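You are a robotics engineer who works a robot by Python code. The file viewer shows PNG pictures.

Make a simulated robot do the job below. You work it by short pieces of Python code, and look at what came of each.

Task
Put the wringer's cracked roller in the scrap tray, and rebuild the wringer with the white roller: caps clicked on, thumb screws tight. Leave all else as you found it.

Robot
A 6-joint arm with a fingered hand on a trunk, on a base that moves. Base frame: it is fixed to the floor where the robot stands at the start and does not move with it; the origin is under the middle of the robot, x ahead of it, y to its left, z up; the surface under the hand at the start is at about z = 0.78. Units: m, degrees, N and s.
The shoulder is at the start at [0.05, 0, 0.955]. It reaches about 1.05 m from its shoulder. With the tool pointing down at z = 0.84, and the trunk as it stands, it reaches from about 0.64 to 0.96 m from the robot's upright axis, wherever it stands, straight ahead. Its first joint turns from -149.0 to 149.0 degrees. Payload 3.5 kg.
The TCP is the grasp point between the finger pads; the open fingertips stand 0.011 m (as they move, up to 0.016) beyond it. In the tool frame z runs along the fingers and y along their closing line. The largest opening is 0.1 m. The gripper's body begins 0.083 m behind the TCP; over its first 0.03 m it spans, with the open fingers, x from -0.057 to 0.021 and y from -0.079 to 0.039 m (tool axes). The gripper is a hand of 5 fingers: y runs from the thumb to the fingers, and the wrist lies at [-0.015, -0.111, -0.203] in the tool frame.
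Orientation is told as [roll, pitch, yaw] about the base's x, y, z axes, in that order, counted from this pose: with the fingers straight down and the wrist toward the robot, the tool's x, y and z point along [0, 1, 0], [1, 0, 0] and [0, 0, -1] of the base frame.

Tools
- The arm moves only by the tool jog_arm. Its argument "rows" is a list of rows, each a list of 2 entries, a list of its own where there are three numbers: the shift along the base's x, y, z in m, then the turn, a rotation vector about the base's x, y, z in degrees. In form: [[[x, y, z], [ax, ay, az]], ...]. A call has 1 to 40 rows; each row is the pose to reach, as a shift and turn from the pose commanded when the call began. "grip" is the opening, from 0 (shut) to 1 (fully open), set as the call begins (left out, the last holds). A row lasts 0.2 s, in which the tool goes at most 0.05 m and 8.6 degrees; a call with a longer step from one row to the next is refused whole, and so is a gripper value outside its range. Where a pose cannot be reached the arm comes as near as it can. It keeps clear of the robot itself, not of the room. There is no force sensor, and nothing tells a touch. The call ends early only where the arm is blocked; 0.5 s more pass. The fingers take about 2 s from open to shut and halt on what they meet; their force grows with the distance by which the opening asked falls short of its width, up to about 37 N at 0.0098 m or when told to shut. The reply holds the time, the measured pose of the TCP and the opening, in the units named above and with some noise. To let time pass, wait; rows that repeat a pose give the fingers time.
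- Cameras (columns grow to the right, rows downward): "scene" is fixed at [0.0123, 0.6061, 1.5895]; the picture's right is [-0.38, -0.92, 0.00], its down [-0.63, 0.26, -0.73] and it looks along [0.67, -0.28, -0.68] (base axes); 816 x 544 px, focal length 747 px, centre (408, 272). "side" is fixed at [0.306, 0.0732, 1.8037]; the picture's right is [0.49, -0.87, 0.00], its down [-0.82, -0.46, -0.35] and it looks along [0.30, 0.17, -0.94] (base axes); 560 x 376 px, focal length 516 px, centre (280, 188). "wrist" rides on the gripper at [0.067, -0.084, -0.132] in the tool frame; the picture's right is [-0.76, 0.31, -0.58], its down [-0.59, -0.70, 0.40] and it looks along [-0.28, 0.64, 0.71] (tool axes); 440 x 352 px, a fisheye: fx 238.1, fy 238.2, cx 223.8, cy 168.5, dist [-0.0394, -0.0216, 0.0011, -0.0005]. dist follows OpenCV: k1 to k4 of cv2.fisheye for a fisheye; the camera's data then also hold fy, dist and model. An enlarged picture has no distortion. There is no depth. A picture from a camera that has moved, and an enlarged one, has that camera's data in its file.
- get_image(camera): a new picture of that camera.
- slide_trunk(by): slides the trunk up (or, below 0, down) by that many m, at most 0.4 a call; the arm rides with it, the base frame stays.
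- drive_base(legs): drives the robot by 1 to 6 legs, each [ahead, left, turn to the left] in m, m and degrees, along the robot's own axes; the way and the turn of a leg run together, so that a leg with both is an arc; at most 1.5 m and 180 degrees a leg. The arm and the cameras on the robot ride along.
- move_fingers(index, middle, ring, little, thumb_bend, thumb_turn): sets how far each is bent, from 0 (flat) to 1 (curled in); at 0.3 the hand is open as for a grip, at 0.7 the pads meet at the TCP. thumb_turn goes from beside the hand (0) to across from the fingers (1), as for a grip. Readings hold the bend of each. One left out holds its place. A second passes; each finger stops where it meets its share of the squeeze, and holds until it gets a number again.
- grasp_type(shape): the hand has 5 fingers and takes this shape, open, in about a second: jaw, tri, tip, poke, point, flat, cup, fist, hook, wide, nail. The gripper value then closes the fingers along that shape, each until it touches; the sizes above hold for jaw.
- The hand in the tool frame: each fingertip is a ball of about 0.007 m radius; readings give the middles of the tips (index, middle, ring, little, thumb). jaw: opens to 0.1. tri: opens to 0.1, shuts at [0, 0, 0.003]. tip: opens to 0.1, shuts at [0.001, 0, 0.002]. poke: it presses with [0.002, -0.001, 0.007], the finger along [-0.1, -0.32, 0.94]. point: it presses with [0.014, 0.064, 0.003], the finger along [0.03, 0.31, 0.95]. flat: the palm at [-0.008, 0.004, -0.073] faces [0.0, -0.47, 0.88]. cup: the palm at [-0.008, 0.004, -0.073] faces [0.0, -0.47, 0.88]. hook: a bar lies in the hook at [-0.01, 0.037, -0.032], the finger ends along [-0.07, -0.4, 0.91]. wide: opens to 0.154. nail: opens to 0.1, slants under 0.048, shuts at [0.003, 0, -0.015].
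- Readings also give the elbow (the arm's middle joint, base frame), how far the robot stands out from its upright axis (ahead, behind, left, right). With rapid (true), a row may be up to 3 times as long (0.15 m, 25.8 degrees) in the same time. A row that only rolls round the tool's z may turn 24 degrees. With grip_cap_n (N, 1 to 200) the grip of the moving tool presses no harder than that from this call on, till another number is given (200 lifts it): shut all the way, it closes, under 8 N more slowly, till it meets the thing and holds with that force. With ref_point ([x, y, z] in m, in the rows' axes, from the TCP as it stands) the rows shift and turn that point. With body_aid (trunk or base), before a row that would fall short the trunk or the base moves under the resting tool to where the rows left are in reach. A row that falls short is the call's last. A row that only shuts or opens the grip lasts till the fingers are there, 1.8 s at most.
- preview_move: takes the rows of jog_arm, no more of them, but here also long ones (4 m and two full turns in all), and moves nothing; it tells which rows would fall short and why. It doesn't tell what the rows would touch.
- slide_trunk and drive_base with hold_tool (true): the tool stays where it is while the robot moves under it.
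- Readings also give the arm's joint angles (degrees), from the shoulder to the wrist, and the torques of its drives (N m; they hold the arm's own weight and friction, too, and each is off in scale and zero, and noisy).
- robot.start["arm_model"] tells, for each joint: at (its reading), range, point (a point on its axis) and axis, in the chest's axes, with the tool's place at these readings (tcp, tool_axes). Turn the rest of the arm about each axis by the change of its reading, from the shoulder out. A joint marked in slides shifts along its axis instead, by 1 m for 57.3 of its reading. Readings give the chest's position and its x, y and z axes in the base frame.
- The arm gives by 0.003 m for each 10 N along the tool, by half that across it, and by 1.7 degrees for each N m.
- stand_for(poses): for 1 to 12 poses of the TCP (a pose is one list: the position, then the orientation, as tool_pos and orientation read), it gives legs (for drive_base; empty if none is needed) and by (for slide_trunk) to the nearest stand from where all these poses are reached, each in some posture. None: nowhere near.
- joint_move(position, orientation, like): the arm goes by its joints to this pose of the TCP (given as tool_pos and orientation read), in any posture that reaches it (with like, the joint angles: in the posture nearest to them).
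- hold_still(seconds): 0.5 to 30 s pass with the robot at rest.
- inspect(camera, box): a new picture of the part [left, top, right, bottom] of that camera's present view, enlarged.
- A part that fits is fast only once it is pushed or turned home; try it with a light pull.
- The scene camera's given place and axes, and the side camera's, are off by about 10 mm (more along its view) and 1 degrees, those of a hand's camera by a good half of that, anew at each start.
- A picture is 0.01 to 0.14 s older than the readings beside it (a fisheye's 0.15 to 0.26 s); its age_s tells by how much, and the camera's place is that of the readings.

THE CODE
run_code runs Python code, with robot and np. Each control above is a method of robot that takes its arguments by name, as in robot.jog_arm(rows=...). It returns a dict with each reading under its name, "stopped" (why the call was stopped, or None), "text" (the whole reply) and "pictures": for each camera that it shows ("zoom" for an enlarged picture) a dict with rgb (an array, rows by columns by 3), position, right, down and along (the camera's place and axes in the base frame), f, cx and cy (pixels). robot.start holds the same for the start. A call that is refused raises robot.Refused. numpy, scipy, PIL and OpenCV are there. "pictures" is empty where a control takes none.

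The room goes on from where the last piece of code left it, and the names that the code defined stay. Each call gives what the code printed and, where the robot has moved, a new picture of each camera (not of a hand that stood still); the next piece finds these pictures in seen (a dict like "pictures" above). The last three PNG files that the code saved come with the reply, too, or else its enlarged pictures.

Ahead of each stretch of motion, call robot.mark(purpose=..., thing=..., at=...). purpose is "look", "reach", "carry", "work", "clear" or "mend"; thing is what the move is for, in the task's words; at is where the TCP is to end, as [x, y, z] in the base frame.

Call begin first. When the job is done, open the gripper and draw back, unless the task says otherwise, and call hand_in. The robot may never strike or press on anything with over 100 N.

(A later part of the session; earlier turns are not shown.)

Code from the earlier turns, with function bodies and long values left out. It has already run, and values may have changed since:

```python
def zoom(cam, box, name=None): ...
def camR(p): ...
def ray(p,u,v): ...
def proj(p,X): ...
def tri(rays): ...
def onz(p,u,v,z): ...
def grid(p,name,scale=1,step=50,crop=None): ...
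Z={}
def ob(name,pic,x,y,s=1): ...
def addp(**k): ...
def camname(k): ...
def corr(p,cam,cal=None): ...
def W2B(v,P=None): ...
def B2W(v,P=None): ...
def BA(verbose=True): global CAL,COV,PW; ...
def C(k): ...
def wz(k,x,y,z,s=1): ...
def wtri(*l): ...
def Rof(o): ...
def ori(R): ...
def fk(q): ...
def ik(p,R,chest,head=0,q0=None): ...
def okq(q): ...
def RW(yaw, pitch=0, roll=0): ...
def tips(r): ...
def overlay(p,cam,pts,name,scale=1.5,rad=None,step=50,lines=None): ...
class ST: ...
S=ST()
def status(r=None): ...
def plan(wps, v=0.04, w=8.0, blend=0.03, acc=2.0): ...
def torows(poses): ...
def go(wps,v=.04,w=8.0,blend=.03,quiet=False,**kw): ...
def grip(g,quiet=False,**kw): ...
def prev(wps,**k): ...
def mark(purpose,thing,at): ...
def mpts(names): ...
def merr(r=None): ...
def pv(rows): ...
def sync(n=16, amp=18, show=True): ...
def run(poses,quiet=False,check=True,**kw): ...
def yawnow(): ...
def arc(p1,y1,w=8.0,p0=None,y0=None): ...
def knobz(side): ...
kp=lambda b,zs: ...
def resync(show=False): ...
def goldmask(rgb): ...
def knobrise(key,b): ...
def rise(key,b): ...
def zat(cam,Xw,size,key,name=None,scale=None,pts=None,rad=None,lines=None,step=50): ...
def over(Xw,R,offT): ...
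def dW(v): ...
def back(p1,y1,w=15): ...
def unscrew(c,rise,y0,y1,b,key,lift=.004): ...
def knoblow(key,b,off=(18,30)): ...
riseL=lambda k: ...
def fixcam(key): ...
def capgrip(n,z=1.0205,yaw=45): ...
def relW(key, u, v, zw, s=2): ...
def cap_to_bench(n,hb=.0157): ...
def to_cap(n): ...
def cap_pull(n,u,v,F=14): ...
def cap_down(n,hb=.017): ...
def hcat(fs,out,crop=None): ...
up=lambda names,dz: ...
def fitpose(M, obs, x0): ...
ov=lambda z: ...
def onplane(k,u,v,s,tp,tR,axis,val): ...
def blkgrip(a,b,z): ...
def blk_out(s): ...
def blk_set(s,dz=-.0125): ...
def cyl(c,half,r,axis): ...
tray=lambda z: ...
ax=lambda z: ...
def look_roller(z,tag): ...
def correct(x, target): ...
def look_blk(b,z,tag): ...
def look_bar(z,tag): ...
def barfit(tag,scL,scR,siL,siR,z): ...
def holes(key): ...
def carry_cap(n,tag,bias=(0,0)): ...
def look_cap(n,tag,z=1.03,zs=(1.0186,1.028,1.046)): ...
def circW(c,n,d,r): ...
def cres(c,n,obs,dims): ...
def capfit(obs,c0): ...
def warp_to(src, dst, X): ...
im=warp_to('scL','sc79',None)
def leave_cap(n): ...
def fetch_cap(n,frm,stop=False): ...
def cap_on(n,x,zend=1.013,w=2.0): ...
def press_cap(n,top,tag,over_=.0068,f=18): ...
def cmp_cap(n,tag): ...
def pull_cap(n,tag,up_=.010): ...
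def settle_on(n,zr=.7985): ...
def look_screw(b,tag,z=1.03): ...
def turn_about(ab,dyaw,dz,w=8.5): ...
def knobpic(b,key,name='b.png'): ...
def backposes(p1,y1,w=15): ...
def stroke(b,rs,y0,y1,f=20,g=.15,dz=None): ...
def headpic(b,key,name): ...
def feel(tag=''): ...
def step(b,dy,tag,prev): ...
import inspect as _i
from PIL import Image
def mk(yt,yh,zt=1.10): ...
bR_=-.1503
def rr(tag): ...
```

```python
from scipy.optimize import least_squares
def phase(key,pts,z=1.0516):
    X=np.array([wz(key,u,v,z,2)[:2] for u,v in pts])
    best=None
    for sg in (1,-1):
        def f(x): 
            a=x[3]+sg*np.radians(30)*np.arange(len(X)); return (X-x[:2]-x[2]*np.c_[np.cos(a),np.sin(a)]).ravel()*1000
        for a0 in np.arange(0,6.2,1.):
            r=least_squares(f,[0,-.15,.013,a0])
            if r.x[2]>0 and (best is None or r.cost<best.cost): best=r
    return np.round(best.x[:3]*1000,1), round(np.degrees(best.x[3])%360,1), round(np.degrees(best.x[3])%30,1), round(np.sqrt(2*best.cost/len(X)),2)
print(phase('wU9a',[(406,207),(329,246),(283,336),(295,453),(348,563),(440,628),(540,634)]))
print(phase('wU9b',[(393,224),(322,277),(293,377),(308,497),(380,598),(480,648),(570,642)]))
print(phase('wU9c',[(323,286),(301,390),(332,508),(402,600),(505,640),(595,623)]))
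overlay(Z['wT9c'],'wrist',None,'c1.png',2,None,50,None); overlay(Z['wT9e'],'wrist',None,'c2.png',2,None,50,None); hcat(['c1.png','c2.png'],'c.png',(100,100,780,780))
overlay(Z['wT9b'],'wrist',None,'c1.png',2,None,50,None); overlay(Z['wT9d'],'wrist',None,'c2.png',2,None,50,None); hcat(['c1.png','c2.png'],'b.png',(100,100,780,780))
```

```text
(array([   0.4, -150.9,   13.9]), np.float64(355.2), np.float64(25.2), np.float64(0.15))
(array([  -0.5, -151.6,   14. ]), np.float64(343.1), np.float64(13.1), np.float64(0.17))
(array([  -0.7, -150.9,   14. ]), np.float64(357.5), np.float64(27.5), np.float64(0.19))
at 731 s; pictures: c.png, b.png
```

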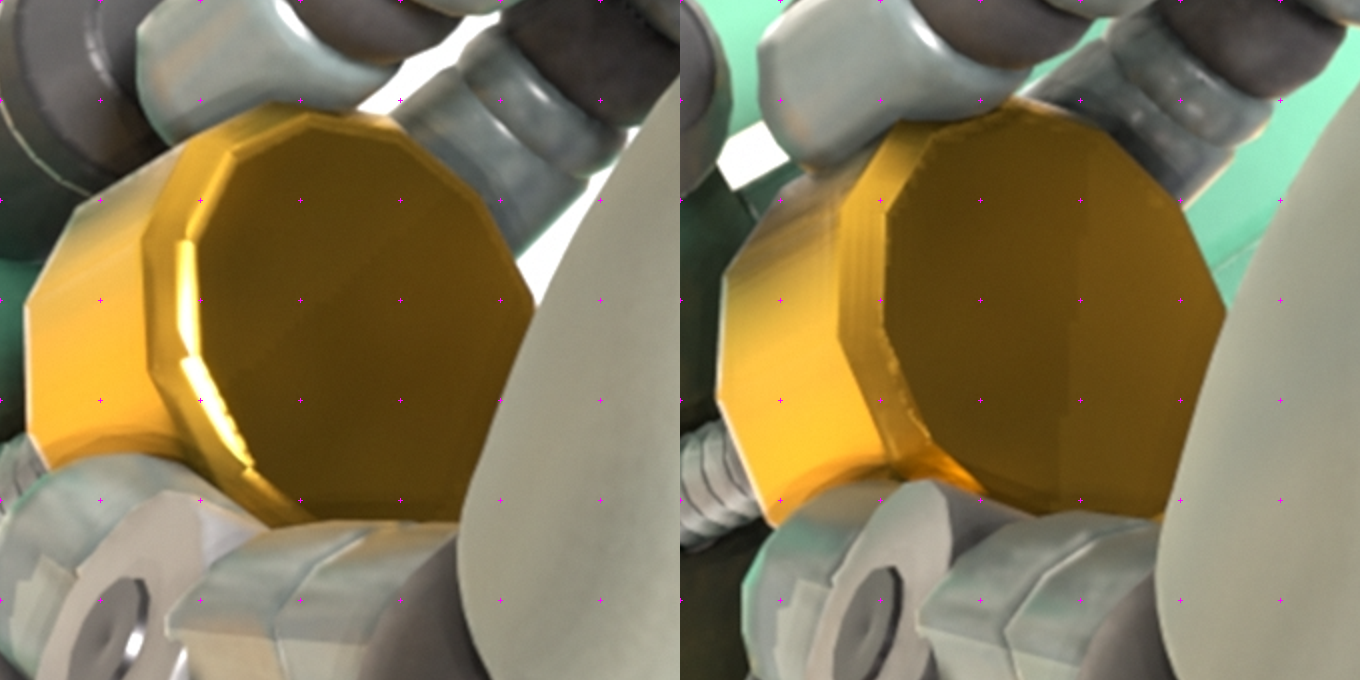

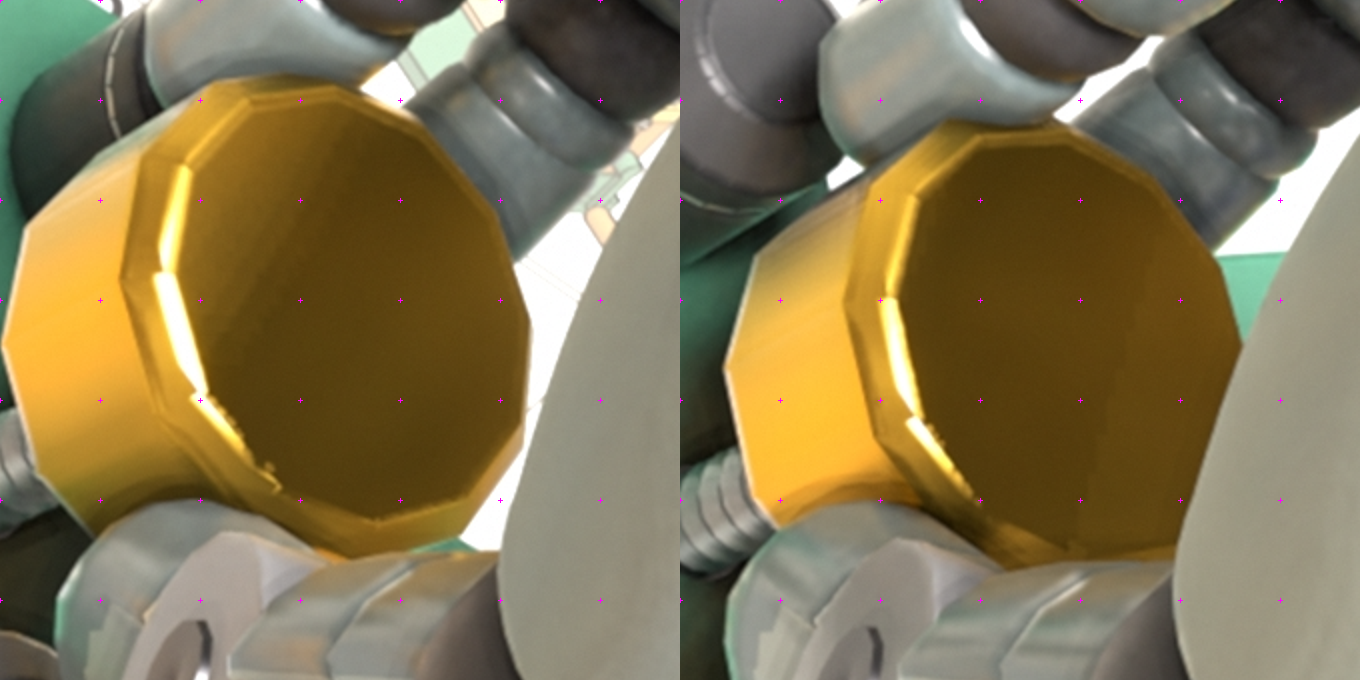

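```python
def phase(key,pts,z=1.0516,r0=.014):
    X=np.array([wz(key,u,v,z,2)[:2] for u,v in pts])
    best=None
    for sg in (1,):
        def f(x): 
            a=x[2]+sg*np.radians(30)*np.arange(len(X)); return (X-x[:2]-r0*np.c_[np.cos(a),np.sin(a)]).ravel()*1000
        for a0 in np.arange(0,6.2,1.):
            r=least_squares(f,[*X.mean(0),a0])
            if best is None or r.cost<best.cost: best=r
    return np.round(best.x[:2]*1000,1), round(np.degrees(best.x[2])%360,1), round(np.degrees(best.x[2])%30,1), round(np.sqrt(2*best.cost/len(X)),2)
print(phase('wU9a',[(406,207),(329,246),(283,336),(295,453),(348,563),(440,628),(540,634)]))
print('b',phase('wT9b',[(345,200),(291,267),(277,373),(307,492),(378,578),(478,620),(567,598)]))
print('c',phase('wT9c',[(410,226),(335,258),(297,340),(298,456),(352,566)]))
print('d',phase('wT9d',[(400,243),(340,298),(318,398),(341,515)]))
print('e',phase('wT9e',[(352,240),(307,310),(305,427),(353,540)]))
for k in ['wT9a','wT9b','wT9c','wT9d','wT9e']: print(k, {kk:np.round(v,3) for kk,v in Z[k].items() if kk in('tp','ori')}, list(Z[k].keys()) if k=='wT9a' else '')
for l in S.log:
    r=l[2]
    if 600<r['time']<627: print(r['time'],np.round(r['orientation'],1),r['finger_gap'],r['joint torques'][6])
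overlay(Z['wT9a'],'wrist',None,'c.png',2,None,50,None)
overlay(Z['wT9e'],'wrist',None,'b.png',2,None,50,None)
```

```text
(array([   0.4, -151. ]), np.float64(355.2), np.float64(25.2), np.float64(0.17))
b (array([  0.5, 150.8]), np.float64(54.9), np.float64(24.9), np.float64(0.39))
c (array([ -0.6, 149. ]), np.float64(18.2), np.float64(18.2), np.float64(0.5))
d (array([ -1.1, 148.1]), np.float64(16.0), np.float64(16.0), np.float64(0.39))
e (array([ -0.6, 148.7]), np.float64(7.3), np.float64(7.3), np.float64(0.32))
wT9a {'tp': array([0.633, 0.251, 1.045])} ['position', 'right', 'down', 'along', 'f', 'cx', 'cy', 'age_s', 'rgb', 'tp', 'tR']
wT9b {'tp': array([0.633, 0.252, 1.044])} 
wT9c {'tp': array([0.633, 0.252, 1.045])} 
wT9d {'tp': array([0.633, 0.252, 1.044])} 
wT9e {'tp': array([0.635, 0.253, 1.044])} 
Traceback (most recent call last):
  File "code203", line 19, in <module>
    if 600<r['time']<627: print(r['time'],np.round(r['orientation'],1),r['finger_gap'],r['joint torques'][6])
           ~^^^^^^^^
KeyError: 'time'
at 731 s; pictures: none, as the robot has not moved
```

```python
print(list(S.log[-1][2].keys()))
zat('scene',[0,.1502,1.03],80,'scLz','c1.png')
Z['scO']=dict(Z['scLz']); Z['scO']['rgb']=warp_to('scL','scLz',None)
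overlay(Z['scO'],'scene',None,'c2.png',1.5,None,50,None); overlay(Z['scLz'],'scene',None,'c1.png',1.5,None,50,None); hcat(['c1.png','c2.png'],'a.png',(250,0,950,816))
print([k for k in Z if not k.startswith('w')][:80])
print([k for k in Z if k.startswith('w')][:40])
```

```text
['stopped', 'text', 'clock', 'tool_pos', 'orientation', 'finger_gap', 'shape', 'bend', 'fingertips', 'joint angles', 'joint torques', 'elbow', "joints allow a turn about the tool's z of", 'trunk travel left (down, up)', 'robot x, y, heading', 'stands out', 'chest position', 'chest axes']
['scL', 'scR', 'scL2', 'siL', 'siR', 'siR2', 'scW', 'siW', 'scB', 'sc0', 'si0', 'siK', 'siL1', 'scF1', 'siF1', 'scF2', 'sc4R', 'sc5R', 'si5R', 'sc6R', 'sc7R', 'sc8R', 'sc9R', 'sc10R', 'sc11R', 'sc12R0', 'sc12R1', 'sc12R2', 'si13', 'sc13', 'si14', 'si15', 'si16', 'sc17', 'sc18L2', 'sc18L3', 'sc18L4', 'sc18L5', 'sc18L6', 'sc18L7', 'sc18L8', 'sc18L9', 'si20', 'si21', 'sc23', 'sc24', 'sc25', 'sc26', 'si26', 'sc27', 'sc28', 'scPRF', 'scB0RF', 'scBRF', 'scPLN', 'scB0LN', 'scBLN', 'scPLF', 'scB0LF', 'scBLF', 'sc30', 'scBL', 'scBR', 'siBL', 'siBR', 'sc31L', 'sc31R', 'sc32L', 'sc32R', 'si32L', 'si32R', 'sc33', 'si33', 'si34', 'si35', 'sc36', 'si36', 'sc37', 'si37', 'sc38']
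['w0L', 'w0R', 'w0B', 'w0_', 'w1R', 'w1K', 'w1F', 'w2R', 'w2K', 'w3R', 'w4R', 'w5R', 'w6R', 'w7a', 'w7b', 'w13', 'w14', 'w15', 'w16', 'w19', 'w20', 'w21', 'w22', 'w23', 'w24', 'w25', 'w26', 'w27', 'wB_RN', 'wG_RF', 'wB_RF', 'wG_LN', 'wB_LN', 'wG_LF', 'wB_LF', 'w30', 'wBL', 'wBM', 'w34', 'w36']
at 731 s; pictures: a.png
```

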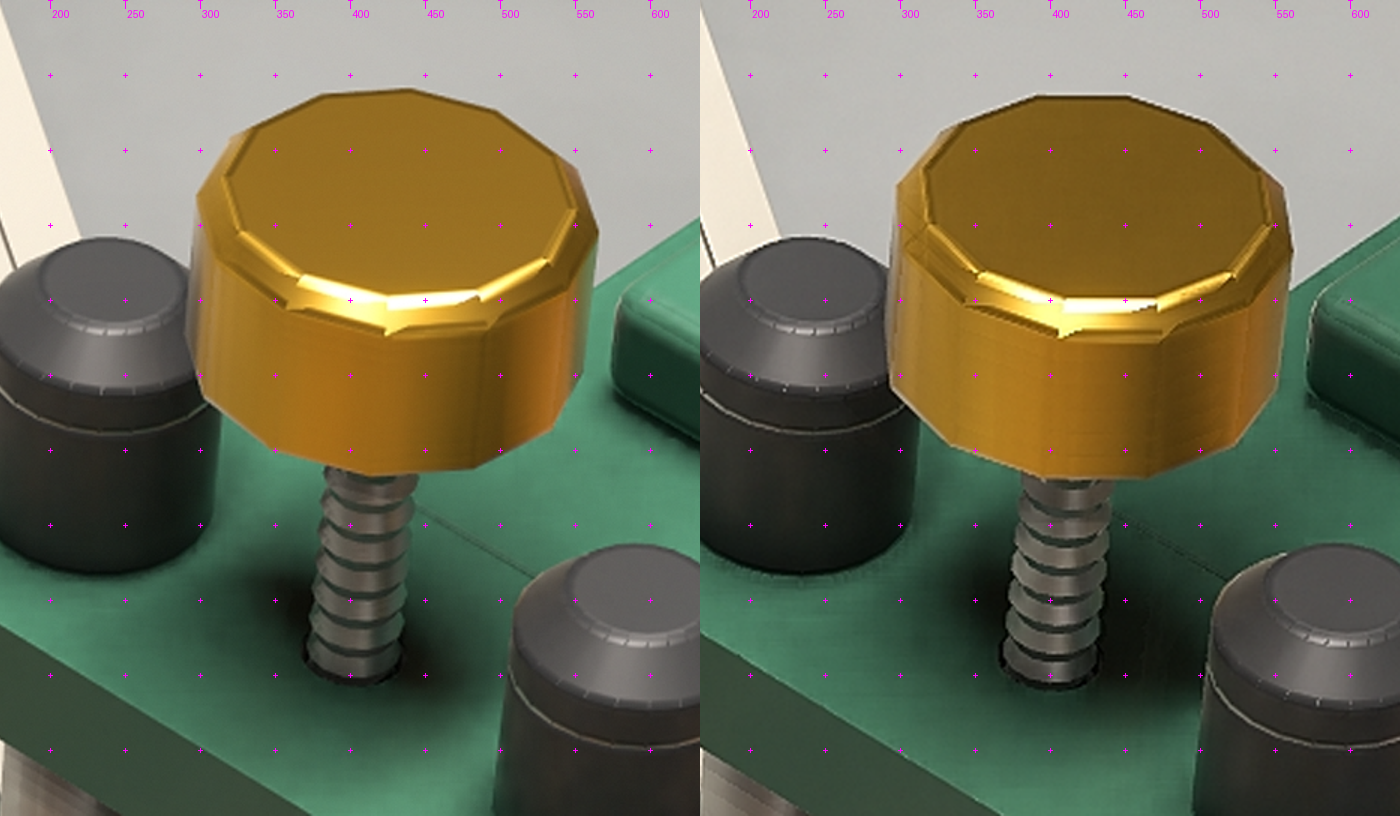

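```python
import cv2
from scipy.ndimage import shift as ndshift, gaussian_filter as gf, map_coordinates
from scipy.optimize import minimize
def gray(a): return gf(np.log(a.astype(float).mean(2)+12),0.8)
def hp(a): return a-gf(a,4)
def reg(A,B,box,s=1.5):
    l,t,r,b=[int(x/s) for x in box]; yy,xx=np.mgrid[t:b,l:r]; a=A[t:b,l:r]; a=(a-a.mean())/a.std()
    def f(d):
        q=map_coordinates(B,[yy+d[1],xx+d[0]],order=3,prefilter=False); q=(q-q.mean())/q.std(); return -(a*q).mean()
    best=min(((f((dx,dy)),dx,dy) for dx in np.arange(-8,8.1,1) for dy in np.arange(-8,8.1,1)))
    r=minimize(f,best[1:],method='Nelder-Mead',options=dict(xatol=.01,fatol=1e-6,initial_simplex=np.array(best[1:])+np.array([[0,0],[.5,0],[0,.5]])))
    return np.round(r.x,2),round(-r.fun,3)
A=hp(gray(Z['scO']['rgb'])); B=hp(gray(Z['scLz']['rgb']))
print('ridges',reg(A,B,(545,490,665,665)))
print('hole rim',reg(A,B,(540,684,670,705)), reg(A,B,(540,640,556,700)), reg(A,B,(646,640,665,700)))
print('rib end',reg(A,B,(850,250,960,440)))
print('cap far',reg(A,B,(270,230,420,450)),'cap near',reg(A,B,(770,560,940,760)))
p=C('scLz'); print((proj(p,W2B([0,.15,1.011]))-proj(p,W2B([0,.15,1.01])))[0], (proj(p,W2B([0.001,.15,1.01]))-proj(p,W2B([0,.15,1.01])))[0],(proj(p,W2B([0,.151,1.01]))-proj(p,W2B([0,.15,1.01])))[0])
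hcat(['c1.png','c2.png'],'a.png',(450,440,760,740))
im=Image.open('a.png'); im.resize((im.width*2,im.height*2),Image.BICUBIC).save('a.png')
```

```text
ridges (array([ 2.31, -3.08]), np.float64(0.817))
hole rim (array([ 1.4 , -2.76]), np.float64(0.909)) (array([ 2.45, -3.31]), np.float64(0.924)) (array([ 2.11, -2.34]), np.float64(0.828))
rib end (array([ 3.02, -3.04]), np.float64(0.675))
cap far (array([0.26, 0.43]), np.float64(0.903)) cap near (array([0.02, 0.33]), np.float64(0.898))
[ 0.6303 -6.3424] [-6.2199 -3.6864] [-5.3082  3.6471]
Traceback (most recent call last):
  File "code205", line 19, in <module>
    hcat(['c1.png','c2.png'],'a.png',(450,440,760,740))
    ~~~~^^^^^^^^^^^^^^^^^^^^^^^^^^^^^^^^^^^^^^^^^^^^^^^
  File "code62", line 11, in hcat
    ims=[Image.open(f) for f in fs]
         ~~~~~~~~~~^^^
FileNotFoundError: [Errno 2] No such file or directory: 'c1.png'
at 731 s; pictures: none, as the robot has not moved
```

```python
def phase(key,pts,z=1.0516,r0=.014,s=2):
    X=np.array([wz(key,u,v,z,s)[:2] for u,v in pts]); best=None
    for sg in (1,-1):
        def f(x): 
            a=x[2]+sg*np.radians(30)*np.arange(len(X)); return (X-x[:2]-r0*np.c_[np.cos(a),np.sin(a)]).ravel()*1000
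        for a0 in np.arange(0,6.2,1.):
            r=least_squares(f,[*X.mean(0),a0])
            if best is None or r.cost<best.cost: best=r
    return np.round(best.x[:2]*1000,1), round(np.degrees(best.x[2])%30,1), round(np.sqrt(2*best.cost/len(X)),2)
Ln=[(225,178),(241,232),(298,277),(388,297),(480,291),(549,262),(577,208),(560,156),(498,113),(410,91),(322,97),(256,129)]
Lo=[(926,172),(929,226),(978,273),(1061,299),(1157,301),(1234,274),(1270,228),(1263,173),(1210,125),(1128,98),(1038,98),(963,126)]
print('left now',phase('scLz',[(u+250,v) for u,v in Ln],s=1.5)); print('left orig',phase('scLz',[(u-450,v) for u,v in Lo],s=1.5))
zat('scene',[0,-.1502,1.03],70,'scRz')
Z['scOR']=dict(Z['scRz']); Z['scOR']['rgb']=warp_to('scR','scRz',None)
overlay(Z['scOR'],'scene',None,'c2.png',1.5,None,50,None); overlay(Z['scRz'],'scene',None,'c1.png',1.5,None,50,None); hcat(['c1.png','c2.png'],'a.png',(250,0,950,816))
overlay(Z['w4R'],'wrist',None,'c.png',2,None,50,None)
```

```text
left now (array([  0.3, 148.9]), np.float64(6.7), np.float64(0.32))
left orig (array([  0.1, 149.6]), np.float64(29.9), np.float64(0.32))
at 731 s; pictures: a.png, c.png
```

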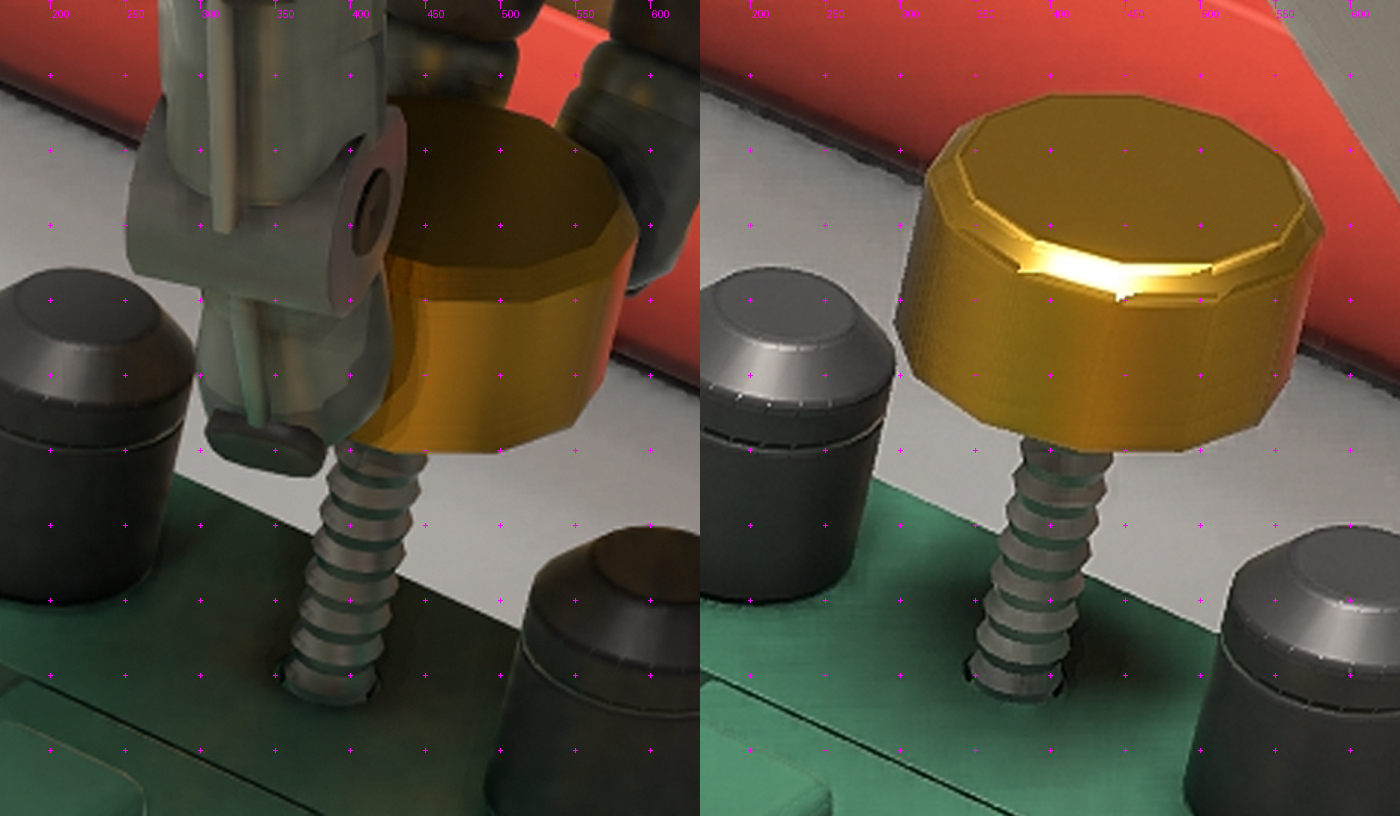

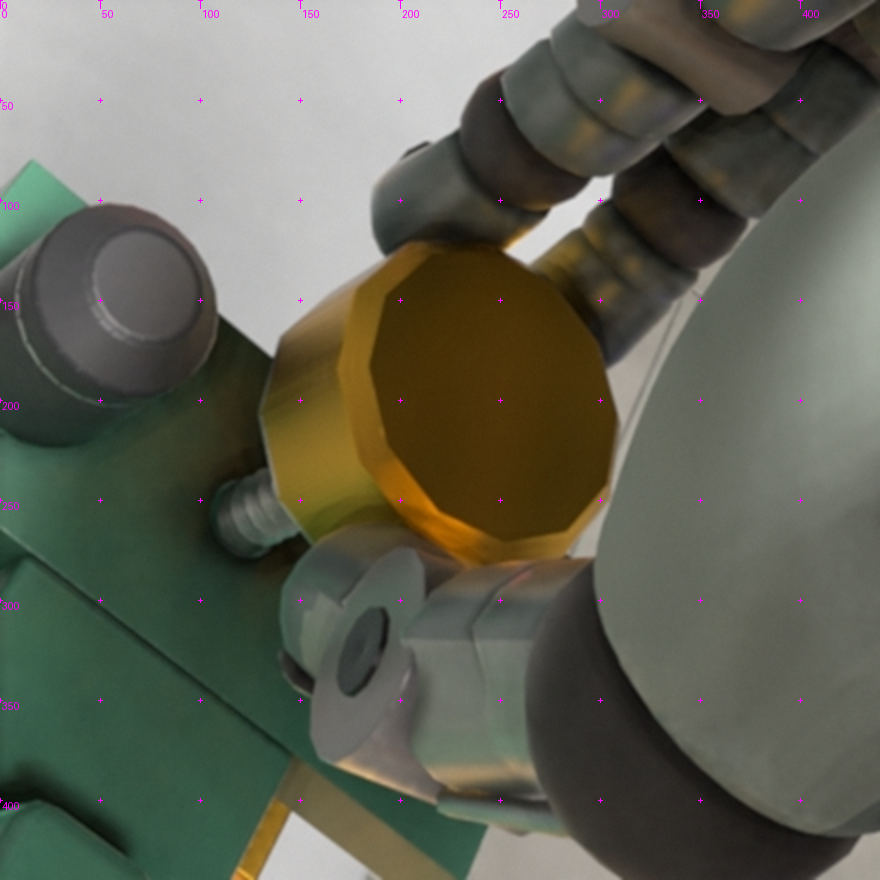

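```python
def depthR(key):
    O=warp_to('scR',key,None); A=hp(gray(O)); B=hp(gray(Z[key]['rgb']))
    print('ridges',reg(A,B,(545,480,650,660)), reg(A,B,(565,480,630,660)))
    print('hole rim',reg(A,B,(508,655,530,700)), reg(A,B,(600,665,622,705)), reg(A,B,(530,696,600,712)))
    print('rib end',reg(A,B,(255,690,400,810)),'bar far edge',reg(A,B,(435,470,520,530)),reg(A,B,(660,570,750,640)),'seam',reg(A,B,(300,690,520,810)))
    print('cap far',reg(A,B,(260,260,430,450)),'cap near',reg(A,B,(780,520,940,720)))
    p=C(key); print([np.round((proj(p,W2B(np.array([0,-.15,1.01])+d))-proj(p,W2B([0,-.15,1.01])))[0],2) for d in np.eye(3)*.001])
depthR('scRz')
Ro=[(958,160),(975,203),(1033,240),(1123,262),(1210,264),(1279,243),(1304,203),(1283,158),(1222,119),(1140,98),(1053,96),(986,119)]
print('right orig',phase('scRz',[(u-450,v) for u,v in Ro],s=1.5))
```

```text
ridges (array([9.28, 0.8 ]), np.float64(0.881)) (array([9.14, 0.74]), np.float64(0.868))
hole rim (array([9.6 , 0.96]), np.float64(0.708)) (array([8.88, 1.1 ]), np.float64(0.886)) (array([14.36,  7.06]), np.float64(0.839))
rib end (array([ 5.35, -1.5 ]), np.float64(0.904)) bar far edge (array([10.19,  1.17]), np.float64(0.878)) (array([-3.99, -5.04]), np.float64(0.961)) seam (array([ 0.19, -3.85]), np.float64(0.924))
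cap far (array([0.19, 0.19]), np.float64(0.789)) cap near (array([1.28, 0.26]), np.float64(0.726))
[array([-6.81, -3.11]), array([-4.42,  3.04]), array([ 1.6 , -6.88])]
right orig (array([   0.2, -150.3]), np.float64(0.4), np.float64(0.44))
at 731 s; pictures: none, as the robot has not moved
```

```python
run(arc(W2B([0.0005,-.1503,1.0447]),yawnow()-22,w=6),grip=.13,grip_cap_n=26); resync(); feel()
headpic(-.1505,'wU9d','c.png')
zat('scene',[0,-.1502,1.03],70,'scRz2','a.png')
```

```text
t=732.4 stop=None W=[ 0.0027 -0.1573  1.0437] ori=[   0.1   -0.3 -111.9] err(mm,W)=[ 2.2 -7.  -1. ] rot err=[-0.3 -0.1 -0.7] gap=0.0169 tq=[-9.95, 20.46, 0.04, -0.6, 1.94, -1.93, -0.28] q=[-27.9, 98.3, 0.0, 10.1, -36.0, -112.3, 106.7] chestz=1.1527
 yaw -111.9 j7 -0.28 j5 1.94 j6 -1.93 tips x [0.008, -0.0089, 0.0153] gap 0.0169
at 732 s; pictures: scene, wrist, side, c.png, a.png
```

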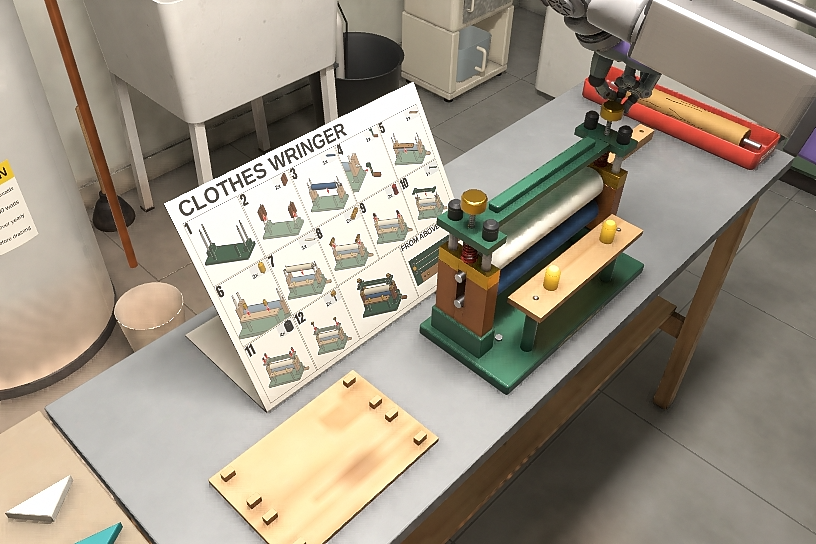

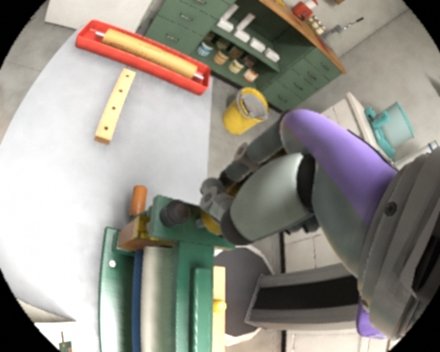

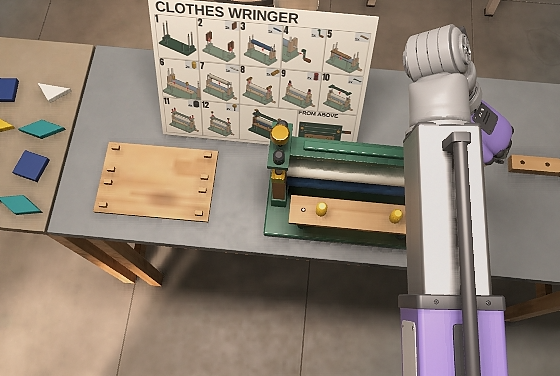

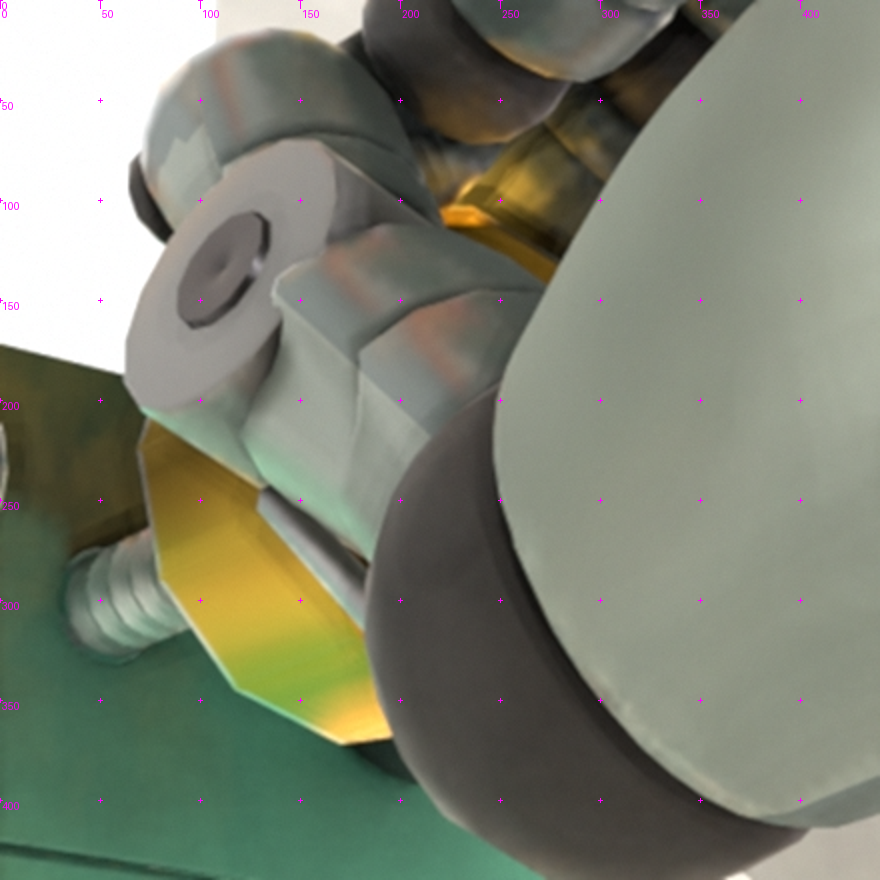

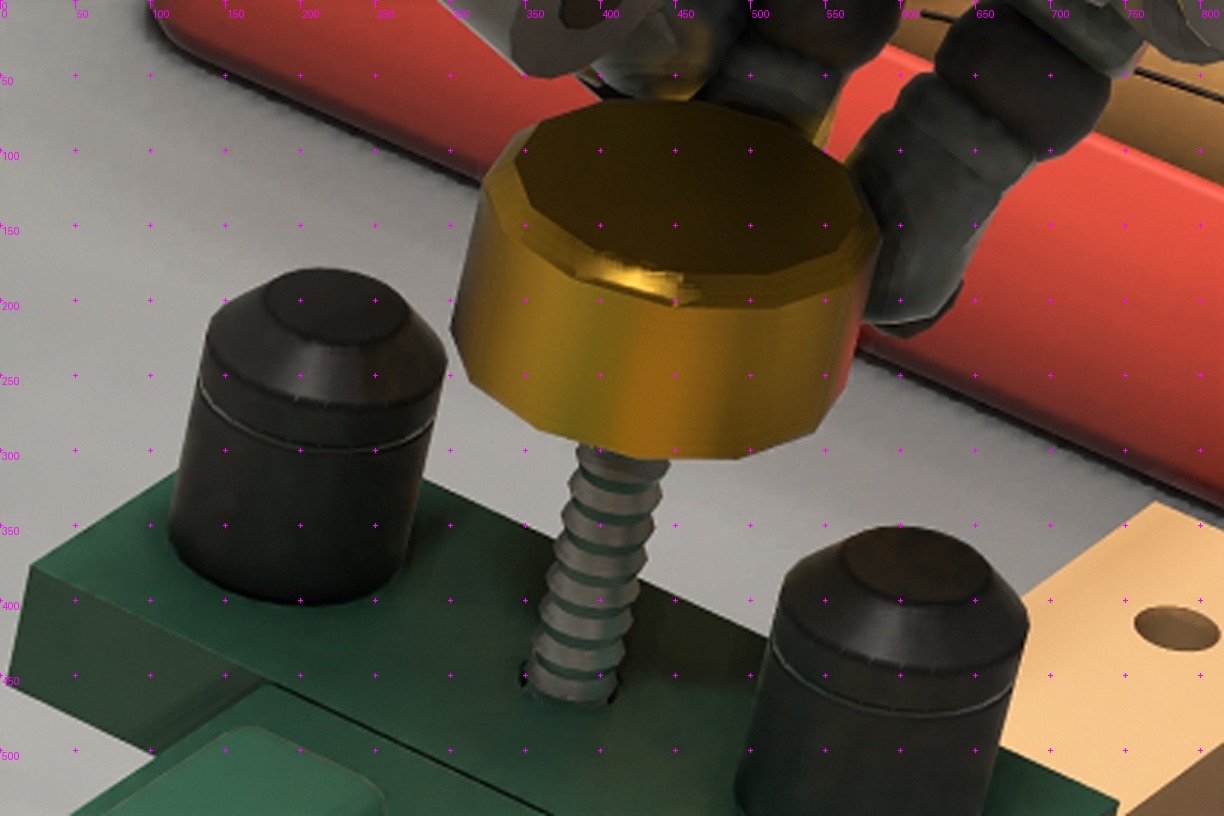

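```python
print(S.r['fingertips'], S.r['bend']); print(np.round([B2W(t) for t in tips(S.r)],4))
print('right now',phase('scRz2',[(513,165),(530,212),(588,253),(680,273),(770,274),(835,252),(862,212),(843,167),(783,126),(690,101),(606,100),(541,122)],s=1.5))
print(B2W(S.p), yawnow())
for l in S.log:
    r=l[2]
    if 600<r['clock']<627: print(r['clock'],np.round(r['orientation'],1),r['finger_gap'],r['joint torques'], [r['fingertips'][j] for j in (0,1,4)])
zat('side',[0,-.1502,1.04],70,'siRz','b.png'); zat('scene',[0,-.1502,1.06],120,'scRz3','a.png')
```

```text
[[0.008, 0.01, 0.002], [-0.0089, 0.0141, 0.0021], [-0.0237, -0.019, -0.0557], [-0.0314, -0.0171, -0.063], [0.0153, 0.0047, -0.0077]] [0.69, 0.66, 1.0, 1.0, 0.78, 0.94]
[[ 0.0064 -0.1695  1.0418]
 [-0.0108 -0.167   1.0417]
 [-0.0122 -0.1305  1.0993]
 [-0.0201 -0.1294  1.1066]
 [ 0.0151 -0.1673  1.0515]]
right now (array([  -0.9, -149.7]), np.float64(0.2), np.float64(0.29))
[ 0.0004 -0.1501  1.045 ] -111.87009090967499
602.2 [  0.6  -0.2 -65. ] 0.0224 [-2.28, 18.88, 0.24, 1.43, 0.03, -0.33, -0.11] [[0.0093, 0.017, 0.0033], [-0.0077, 0.0182, 0.0042], [0.0013, -0.0211, 0.0021]]
606.5 [ -0.8   0.5 104.2] 0.0473 [0.09, 18.19, 0.4, 3.59, 0.82, 0.27, 0.03] [[0.0082, 0.0302, 0.0041], [-0.0087, 0.0306, 0.0041], [0.0009, -0.0312, 0.0027]]
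611.2 [  0.5  -0.4 -26.4] 0.0247 [-1.48, 17.39, 0.03, 4.18, -0.38, 0.28, 0.1] [[0.0093, 0.0177, 0.0037], [-0.0093, 0.0171, 0.0038], [0.0015, -0.0208, 0.0022]]
612.9 [  0.    0.  -65.1] 0.023 [-0.88, 18.45, 0.38, 2.18, -0.1, -0.3, -0.01] [[0.0088, 0.0185, 0.0043], [-0.008, 0.0187, 0.0047], [0.0003, -0.0216, 0.0025]]
617.3 [ -0.4   0.1 104.2] 0.047 [0.23, 18.61, 0.09, 3.12, 0.77, 0.27, 0.14] [[0.0086, 0.031, 0.0037], [-0.0077, 0.03, 0.004], [-0.0004, -0.0309, 0.0035]]
620.0 [ 0.5  0.1 59.3] 0.0232 [-1.94, 18.55, 0.42, 0.91, 0.56, 0.33, 0.27] [[0.0106, 0.0181, 0.0039], [-0.0089, 0.018, 0.0044], [-0.0015, -0.0204, 0.0022]]
621.7 [ 0.1  0.  19.9] 0.0223 [0.26, 17.55, 0.5, 3.76, -0.22, 0.8, 0.22] [[0.0085, 0.0168, 0.0036], [-0.0089, 0.018, 0.0044], [-0.0022, -0.0212, 0.0028]]
623.1 [-0.1  0.2 -0.4] 0.0227 [0.74, 17.37, 0.44, -3.5, -1.02, -0.9, 0.07] [[0.0085, 0.0168, 0.0036], [-0.009, 0.0204, 0.004], [0.003, -0.021, 0.0023]]
624.4 [  0.2  -0.4 -15.1] 0.0236 [0.32, 16.75, 0.66, -1.79, -0.83, -1.08, 0.05] [[0.0085, 0.0168, 0.0036], [-0.009, 0.0204, 0.004], [0.0006, -0.0211, 0.0012]]
626.5 [ -0.2  -0.1 -37. ] 0.0156 [-0.21, 17.42, 0.55, -9.33, -0.76, -3.24, -0.08] [[0.0099, 0.013, 0.0031], [-0.0082, 0.0201, 0.0053], [-0.0042, -0.0191, 0.0015]]
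at 732 s; pictures: b.png, a.png
```

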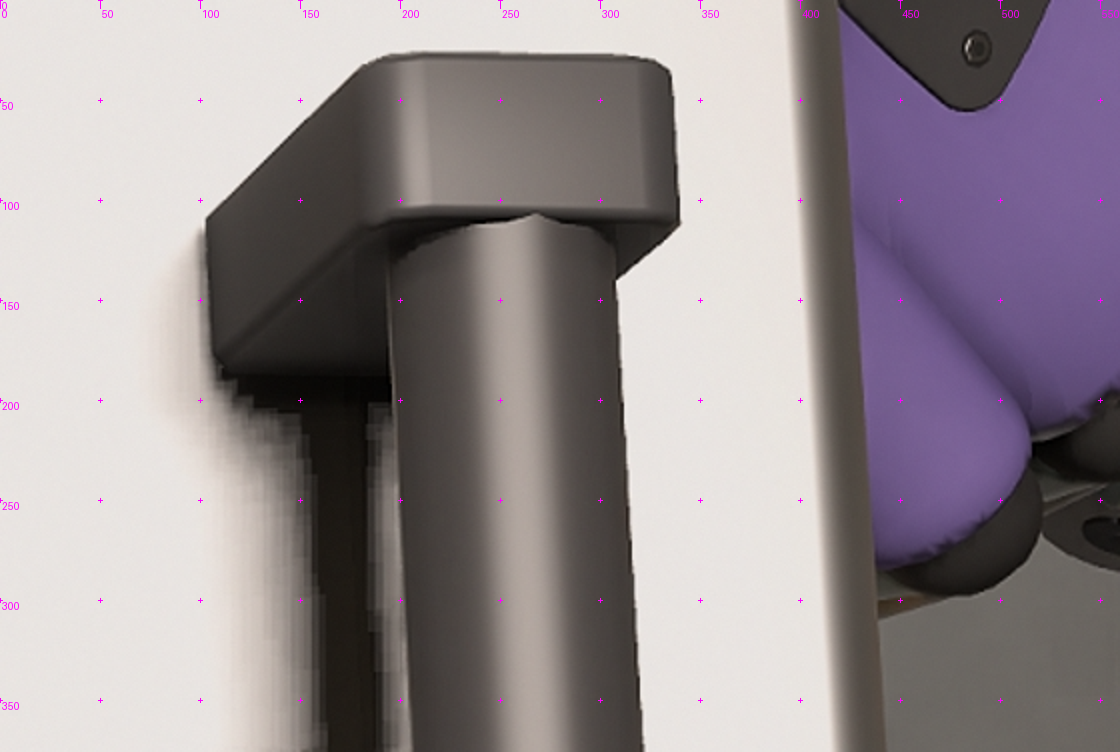

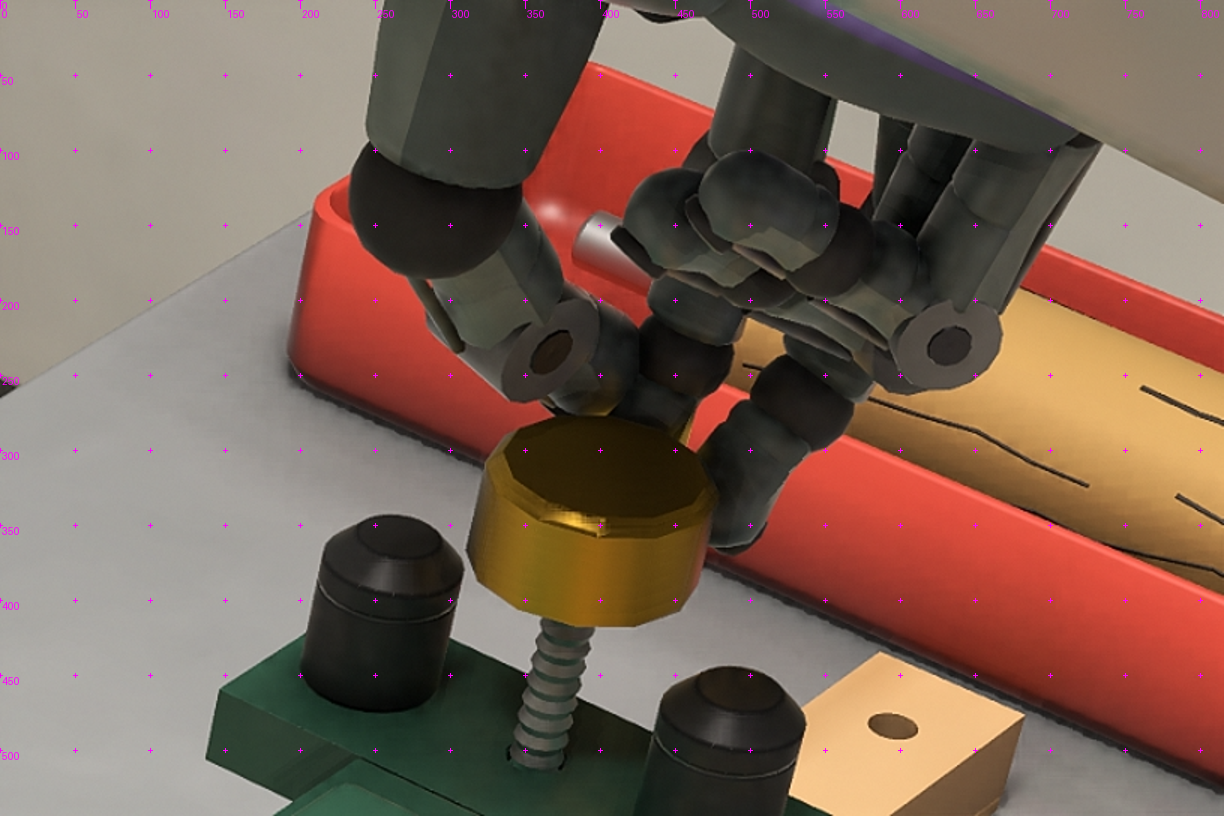

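```python
mark('clear','right thumb screw',W2B([0.003,-0.162,1.072]))
R0=S.R
run([(W2B([0.0015,-0.155,1.045]),R0),(W2B([0.003,-0.1605,1.046]),R0),(W2B([0.003,-0.162,1.051]),R0),(W2B([0.003,-0.162,1.062]),R0),(W2B([0.003,-0.162,1.072]),R0)]); resync()
print(S.r['fingertips'])
zat('scene',[0,-.1502,1.03],70,'scRz4','a.png')
```

```text
t=733.9 stop=None W=[ 0.0032 -0.1628  1.0709] ori=[   0.     0.  -111.9] err(mm,W)=[ 0.2 -0.8 -1.1] rot err=[  0.   -0.  -88.6] gap=0.0114 tq=[-0.67, 18.95, 0.22, 4.82, -0.77, -0.08, 0.13] q=[-26.9, 100.6, 0.0, 10.5, -36.3, -113.8, 104.4] chestz=1.1529
[[0.009, 0.013, 0.0049], [-0.0088, 0.013, 0.0035], [-0.0247, -0.0177, -0.0457], [-0.0316, -0.0168, -0.0545], [0.0006, -0.015, 0.003]]
at 734 s; pictures: scene, wrist, side, a.png
```

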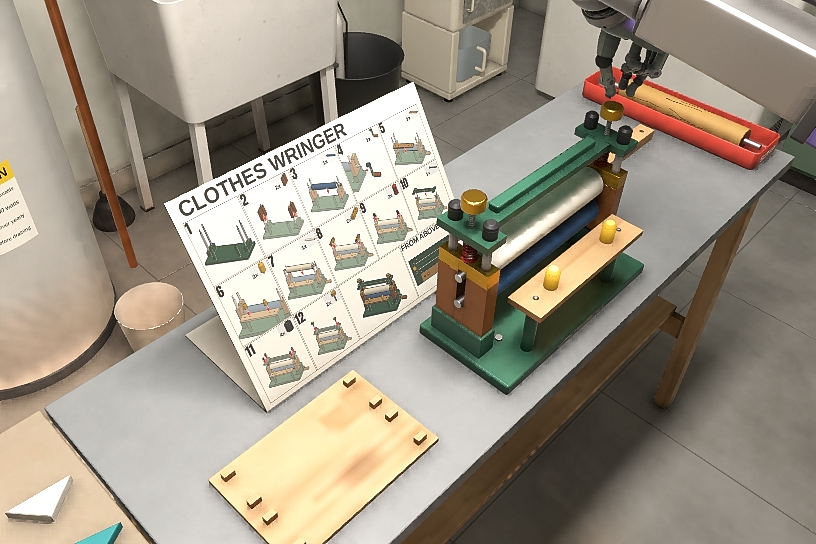

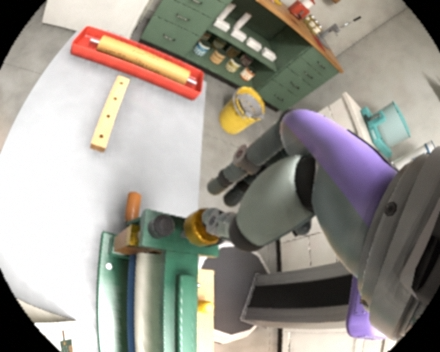

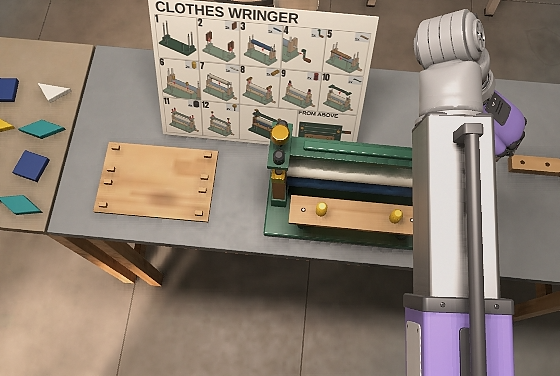

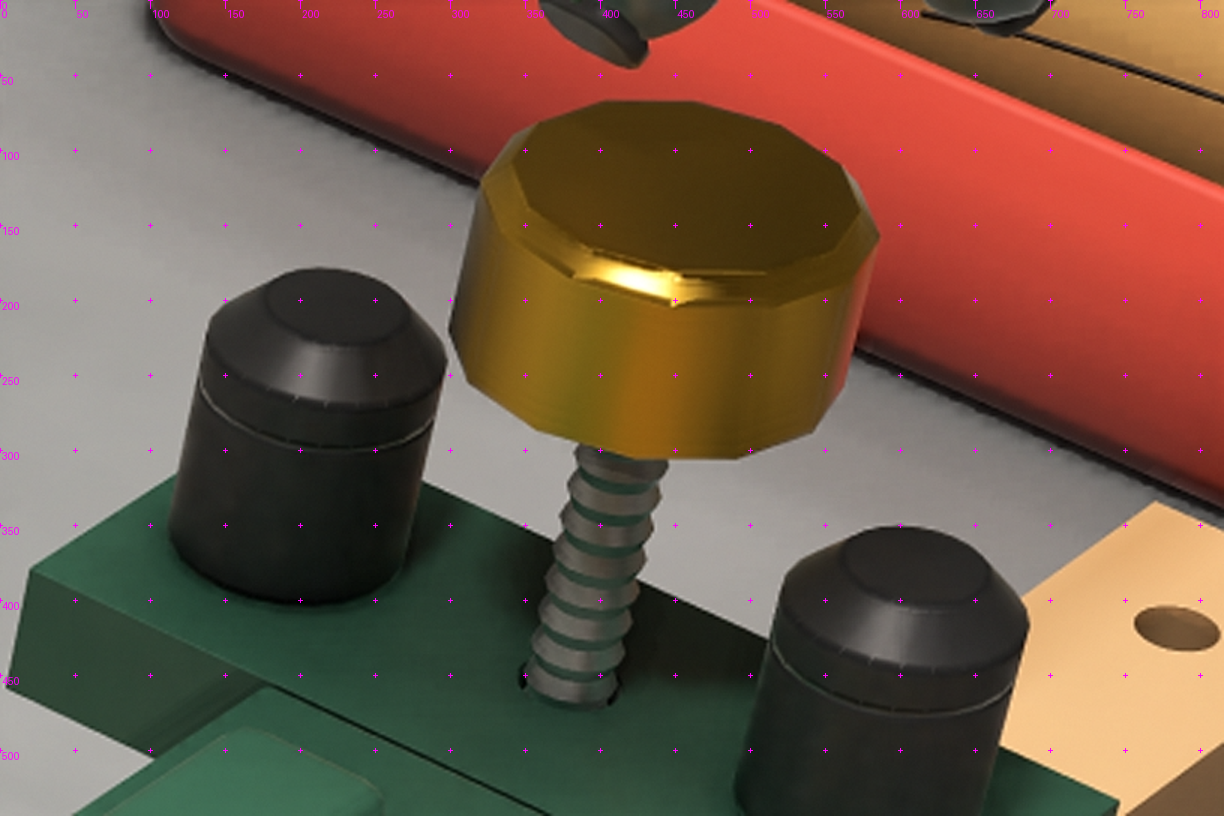

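```python
import dis, types
def gl(fn):
    out=set()
    def w(c):
        for ins in dis.get_instructions(c):
            if ins.opname=='LOAD_GLOBAL': out.add(ins.argval)
        for k in c.co_consts:
            if isinstance(k,types.CodeType): w(k)
    w(fn.__code__); return out
G=globals(); used={}
for nm,fn in list(G.items()):
    if isinstance(fn,types.FunctionType) and fn.__globals__ is G:
        for g_ in gl(fn):
            if g_ in G and not callable(G[g_]) and not isinstance(G[g_],types.ModuleType): used.setdefault(g_,[]).append(nm)
for k_,v_ in used.items(): print(k_,v_[:8])
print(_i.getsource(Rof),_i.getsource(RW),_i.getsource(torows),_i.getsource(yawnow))
```

```text
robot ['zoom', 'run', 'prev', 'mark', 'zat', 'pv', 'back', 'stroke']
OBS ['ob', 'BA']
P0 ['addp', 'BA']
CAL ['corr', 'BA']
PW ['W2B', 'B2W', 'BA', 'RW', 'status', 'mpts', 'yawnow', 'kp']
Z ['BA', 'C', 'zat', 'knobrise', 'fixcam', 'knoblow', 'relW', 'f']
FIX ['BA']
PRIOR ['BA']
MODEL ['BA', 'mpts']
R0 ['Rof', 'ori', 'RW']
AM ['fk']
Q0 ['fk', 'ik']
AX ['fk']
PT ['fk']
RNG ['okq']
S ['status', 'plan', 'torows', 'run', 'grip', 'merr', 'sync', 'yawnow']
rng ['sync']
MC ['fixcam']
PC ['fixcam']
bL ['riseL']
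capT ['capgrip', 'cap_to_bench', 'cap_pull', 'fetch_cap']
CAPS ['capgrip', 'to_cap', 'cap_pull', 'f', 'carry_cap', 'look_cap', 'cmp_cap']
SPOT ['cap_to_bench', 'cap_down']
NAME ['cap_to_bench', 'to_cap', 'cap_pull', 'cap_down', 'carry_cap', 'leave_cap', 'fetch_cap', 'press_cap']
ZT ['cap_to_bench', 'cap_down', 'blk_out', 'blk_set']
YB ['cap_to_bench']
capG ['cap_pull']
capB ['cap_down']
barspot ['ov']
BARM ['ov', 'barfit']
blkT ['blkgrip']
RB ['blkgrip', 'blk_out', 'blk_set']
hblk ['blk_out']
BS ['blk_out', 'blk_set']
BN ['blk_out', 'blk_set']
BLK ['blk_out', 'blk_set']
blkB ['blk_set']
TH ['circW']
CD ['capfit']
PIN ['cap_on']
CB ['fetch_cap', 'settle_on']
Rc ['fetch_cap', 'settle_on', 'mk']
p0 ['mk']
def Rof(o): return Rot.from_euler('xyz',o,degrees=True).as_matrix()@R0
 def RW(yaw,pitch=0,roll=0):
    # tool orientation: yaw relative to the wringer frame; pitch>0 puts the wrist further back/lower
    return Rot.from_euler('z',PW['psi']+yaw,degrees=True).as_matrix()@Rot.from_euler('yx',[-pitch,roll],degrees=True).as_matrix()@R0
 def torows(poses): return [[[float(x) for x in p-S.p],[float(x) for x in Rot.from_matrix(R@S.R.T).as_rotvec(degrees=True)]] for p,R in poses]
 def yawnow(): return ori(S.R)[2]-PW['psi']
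at 734 s; pictures: none, as the robot has not moved
```

```python
R0=np.array([[0.,1,0],[1,0,0],[0,0,-1]]).T
S.R=Rof(S.r['orientation']); resync(True); status(); print(yawnow())
assert abs(yawnow()+111.9)<1.5
zat('scene',[0,.1502,1.03],80,'scLz2','a.png')
mark('reach','left thumb screw',W2B([0,.1500,1.0455]))
ps=plan([(W2B([0.002,-0.12,1.095]),RW(-95),.04),(W2B([0,.1500,1.095]),RW(22),.04),(W2B([0,.1500,1.0455]),RW(22),.02)],.04,8.0,.02)
ok,_,t=pv(torows(ps)); print(len(ps),ok,t if not ok else '')
for p_,R_ in ps: print(np.round(B2W(p_),3), round(ori(R_)[2]-PW['psi']))
```

```text
resync [ 0.  -0.2 -0.1] [0. 0. 0.]
t=733.9 stop=None W=[ 0.0032 -0.1628  1.0709] ori=[   0.     0.  -111.9] err(mm,W)=[ 0.2 -0.7 -0.8] rot err=[0. 0. 0.] gap=0.0114 tq=[-0.67, 18.95, 0.22, 4.82, -0.77, -0.08, 0.13] q=[-26.9, 100.6, 0.0, 10.5, -36.3, -113.8, 104.4] chestz=1.1529
-111.870090909675
21 True 
[ 0.003 -0.157  1.074] -110
[ 0.003 -0.143  1.082] -104
[ 0.002 -0.122  1.092] -96
[ 0.002 -0.104  1.095] -88
[ 0.002 -0.086  1.095] -80
[ 0.002 -0.068  1.095] -72
[ 0.001 -0.05   1.095] -64
[ 0.001 -0.031  1.095] -57
[ 0.001 -0.013  1.095] -49
[0.001 0.005 1.095] -41
[0.001 0.023 1.095] -33
[0.001 0.042 1.095] -25
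[0.001 0.06  1.095] -17
[0.001 0.078 1.095] -9
[0.    0.097 1.095] -1
[0.    0.115 1.095] 7
[0.    0.133 1.095] 15
[0.    0.144 1.091] 21
[0.    0.15  1.076] 22
[-0.     0.15   1.056] 22
[-0.     0.15   1.046] 22
at 734 s; pictures: scene, wrist, side, a.png
```

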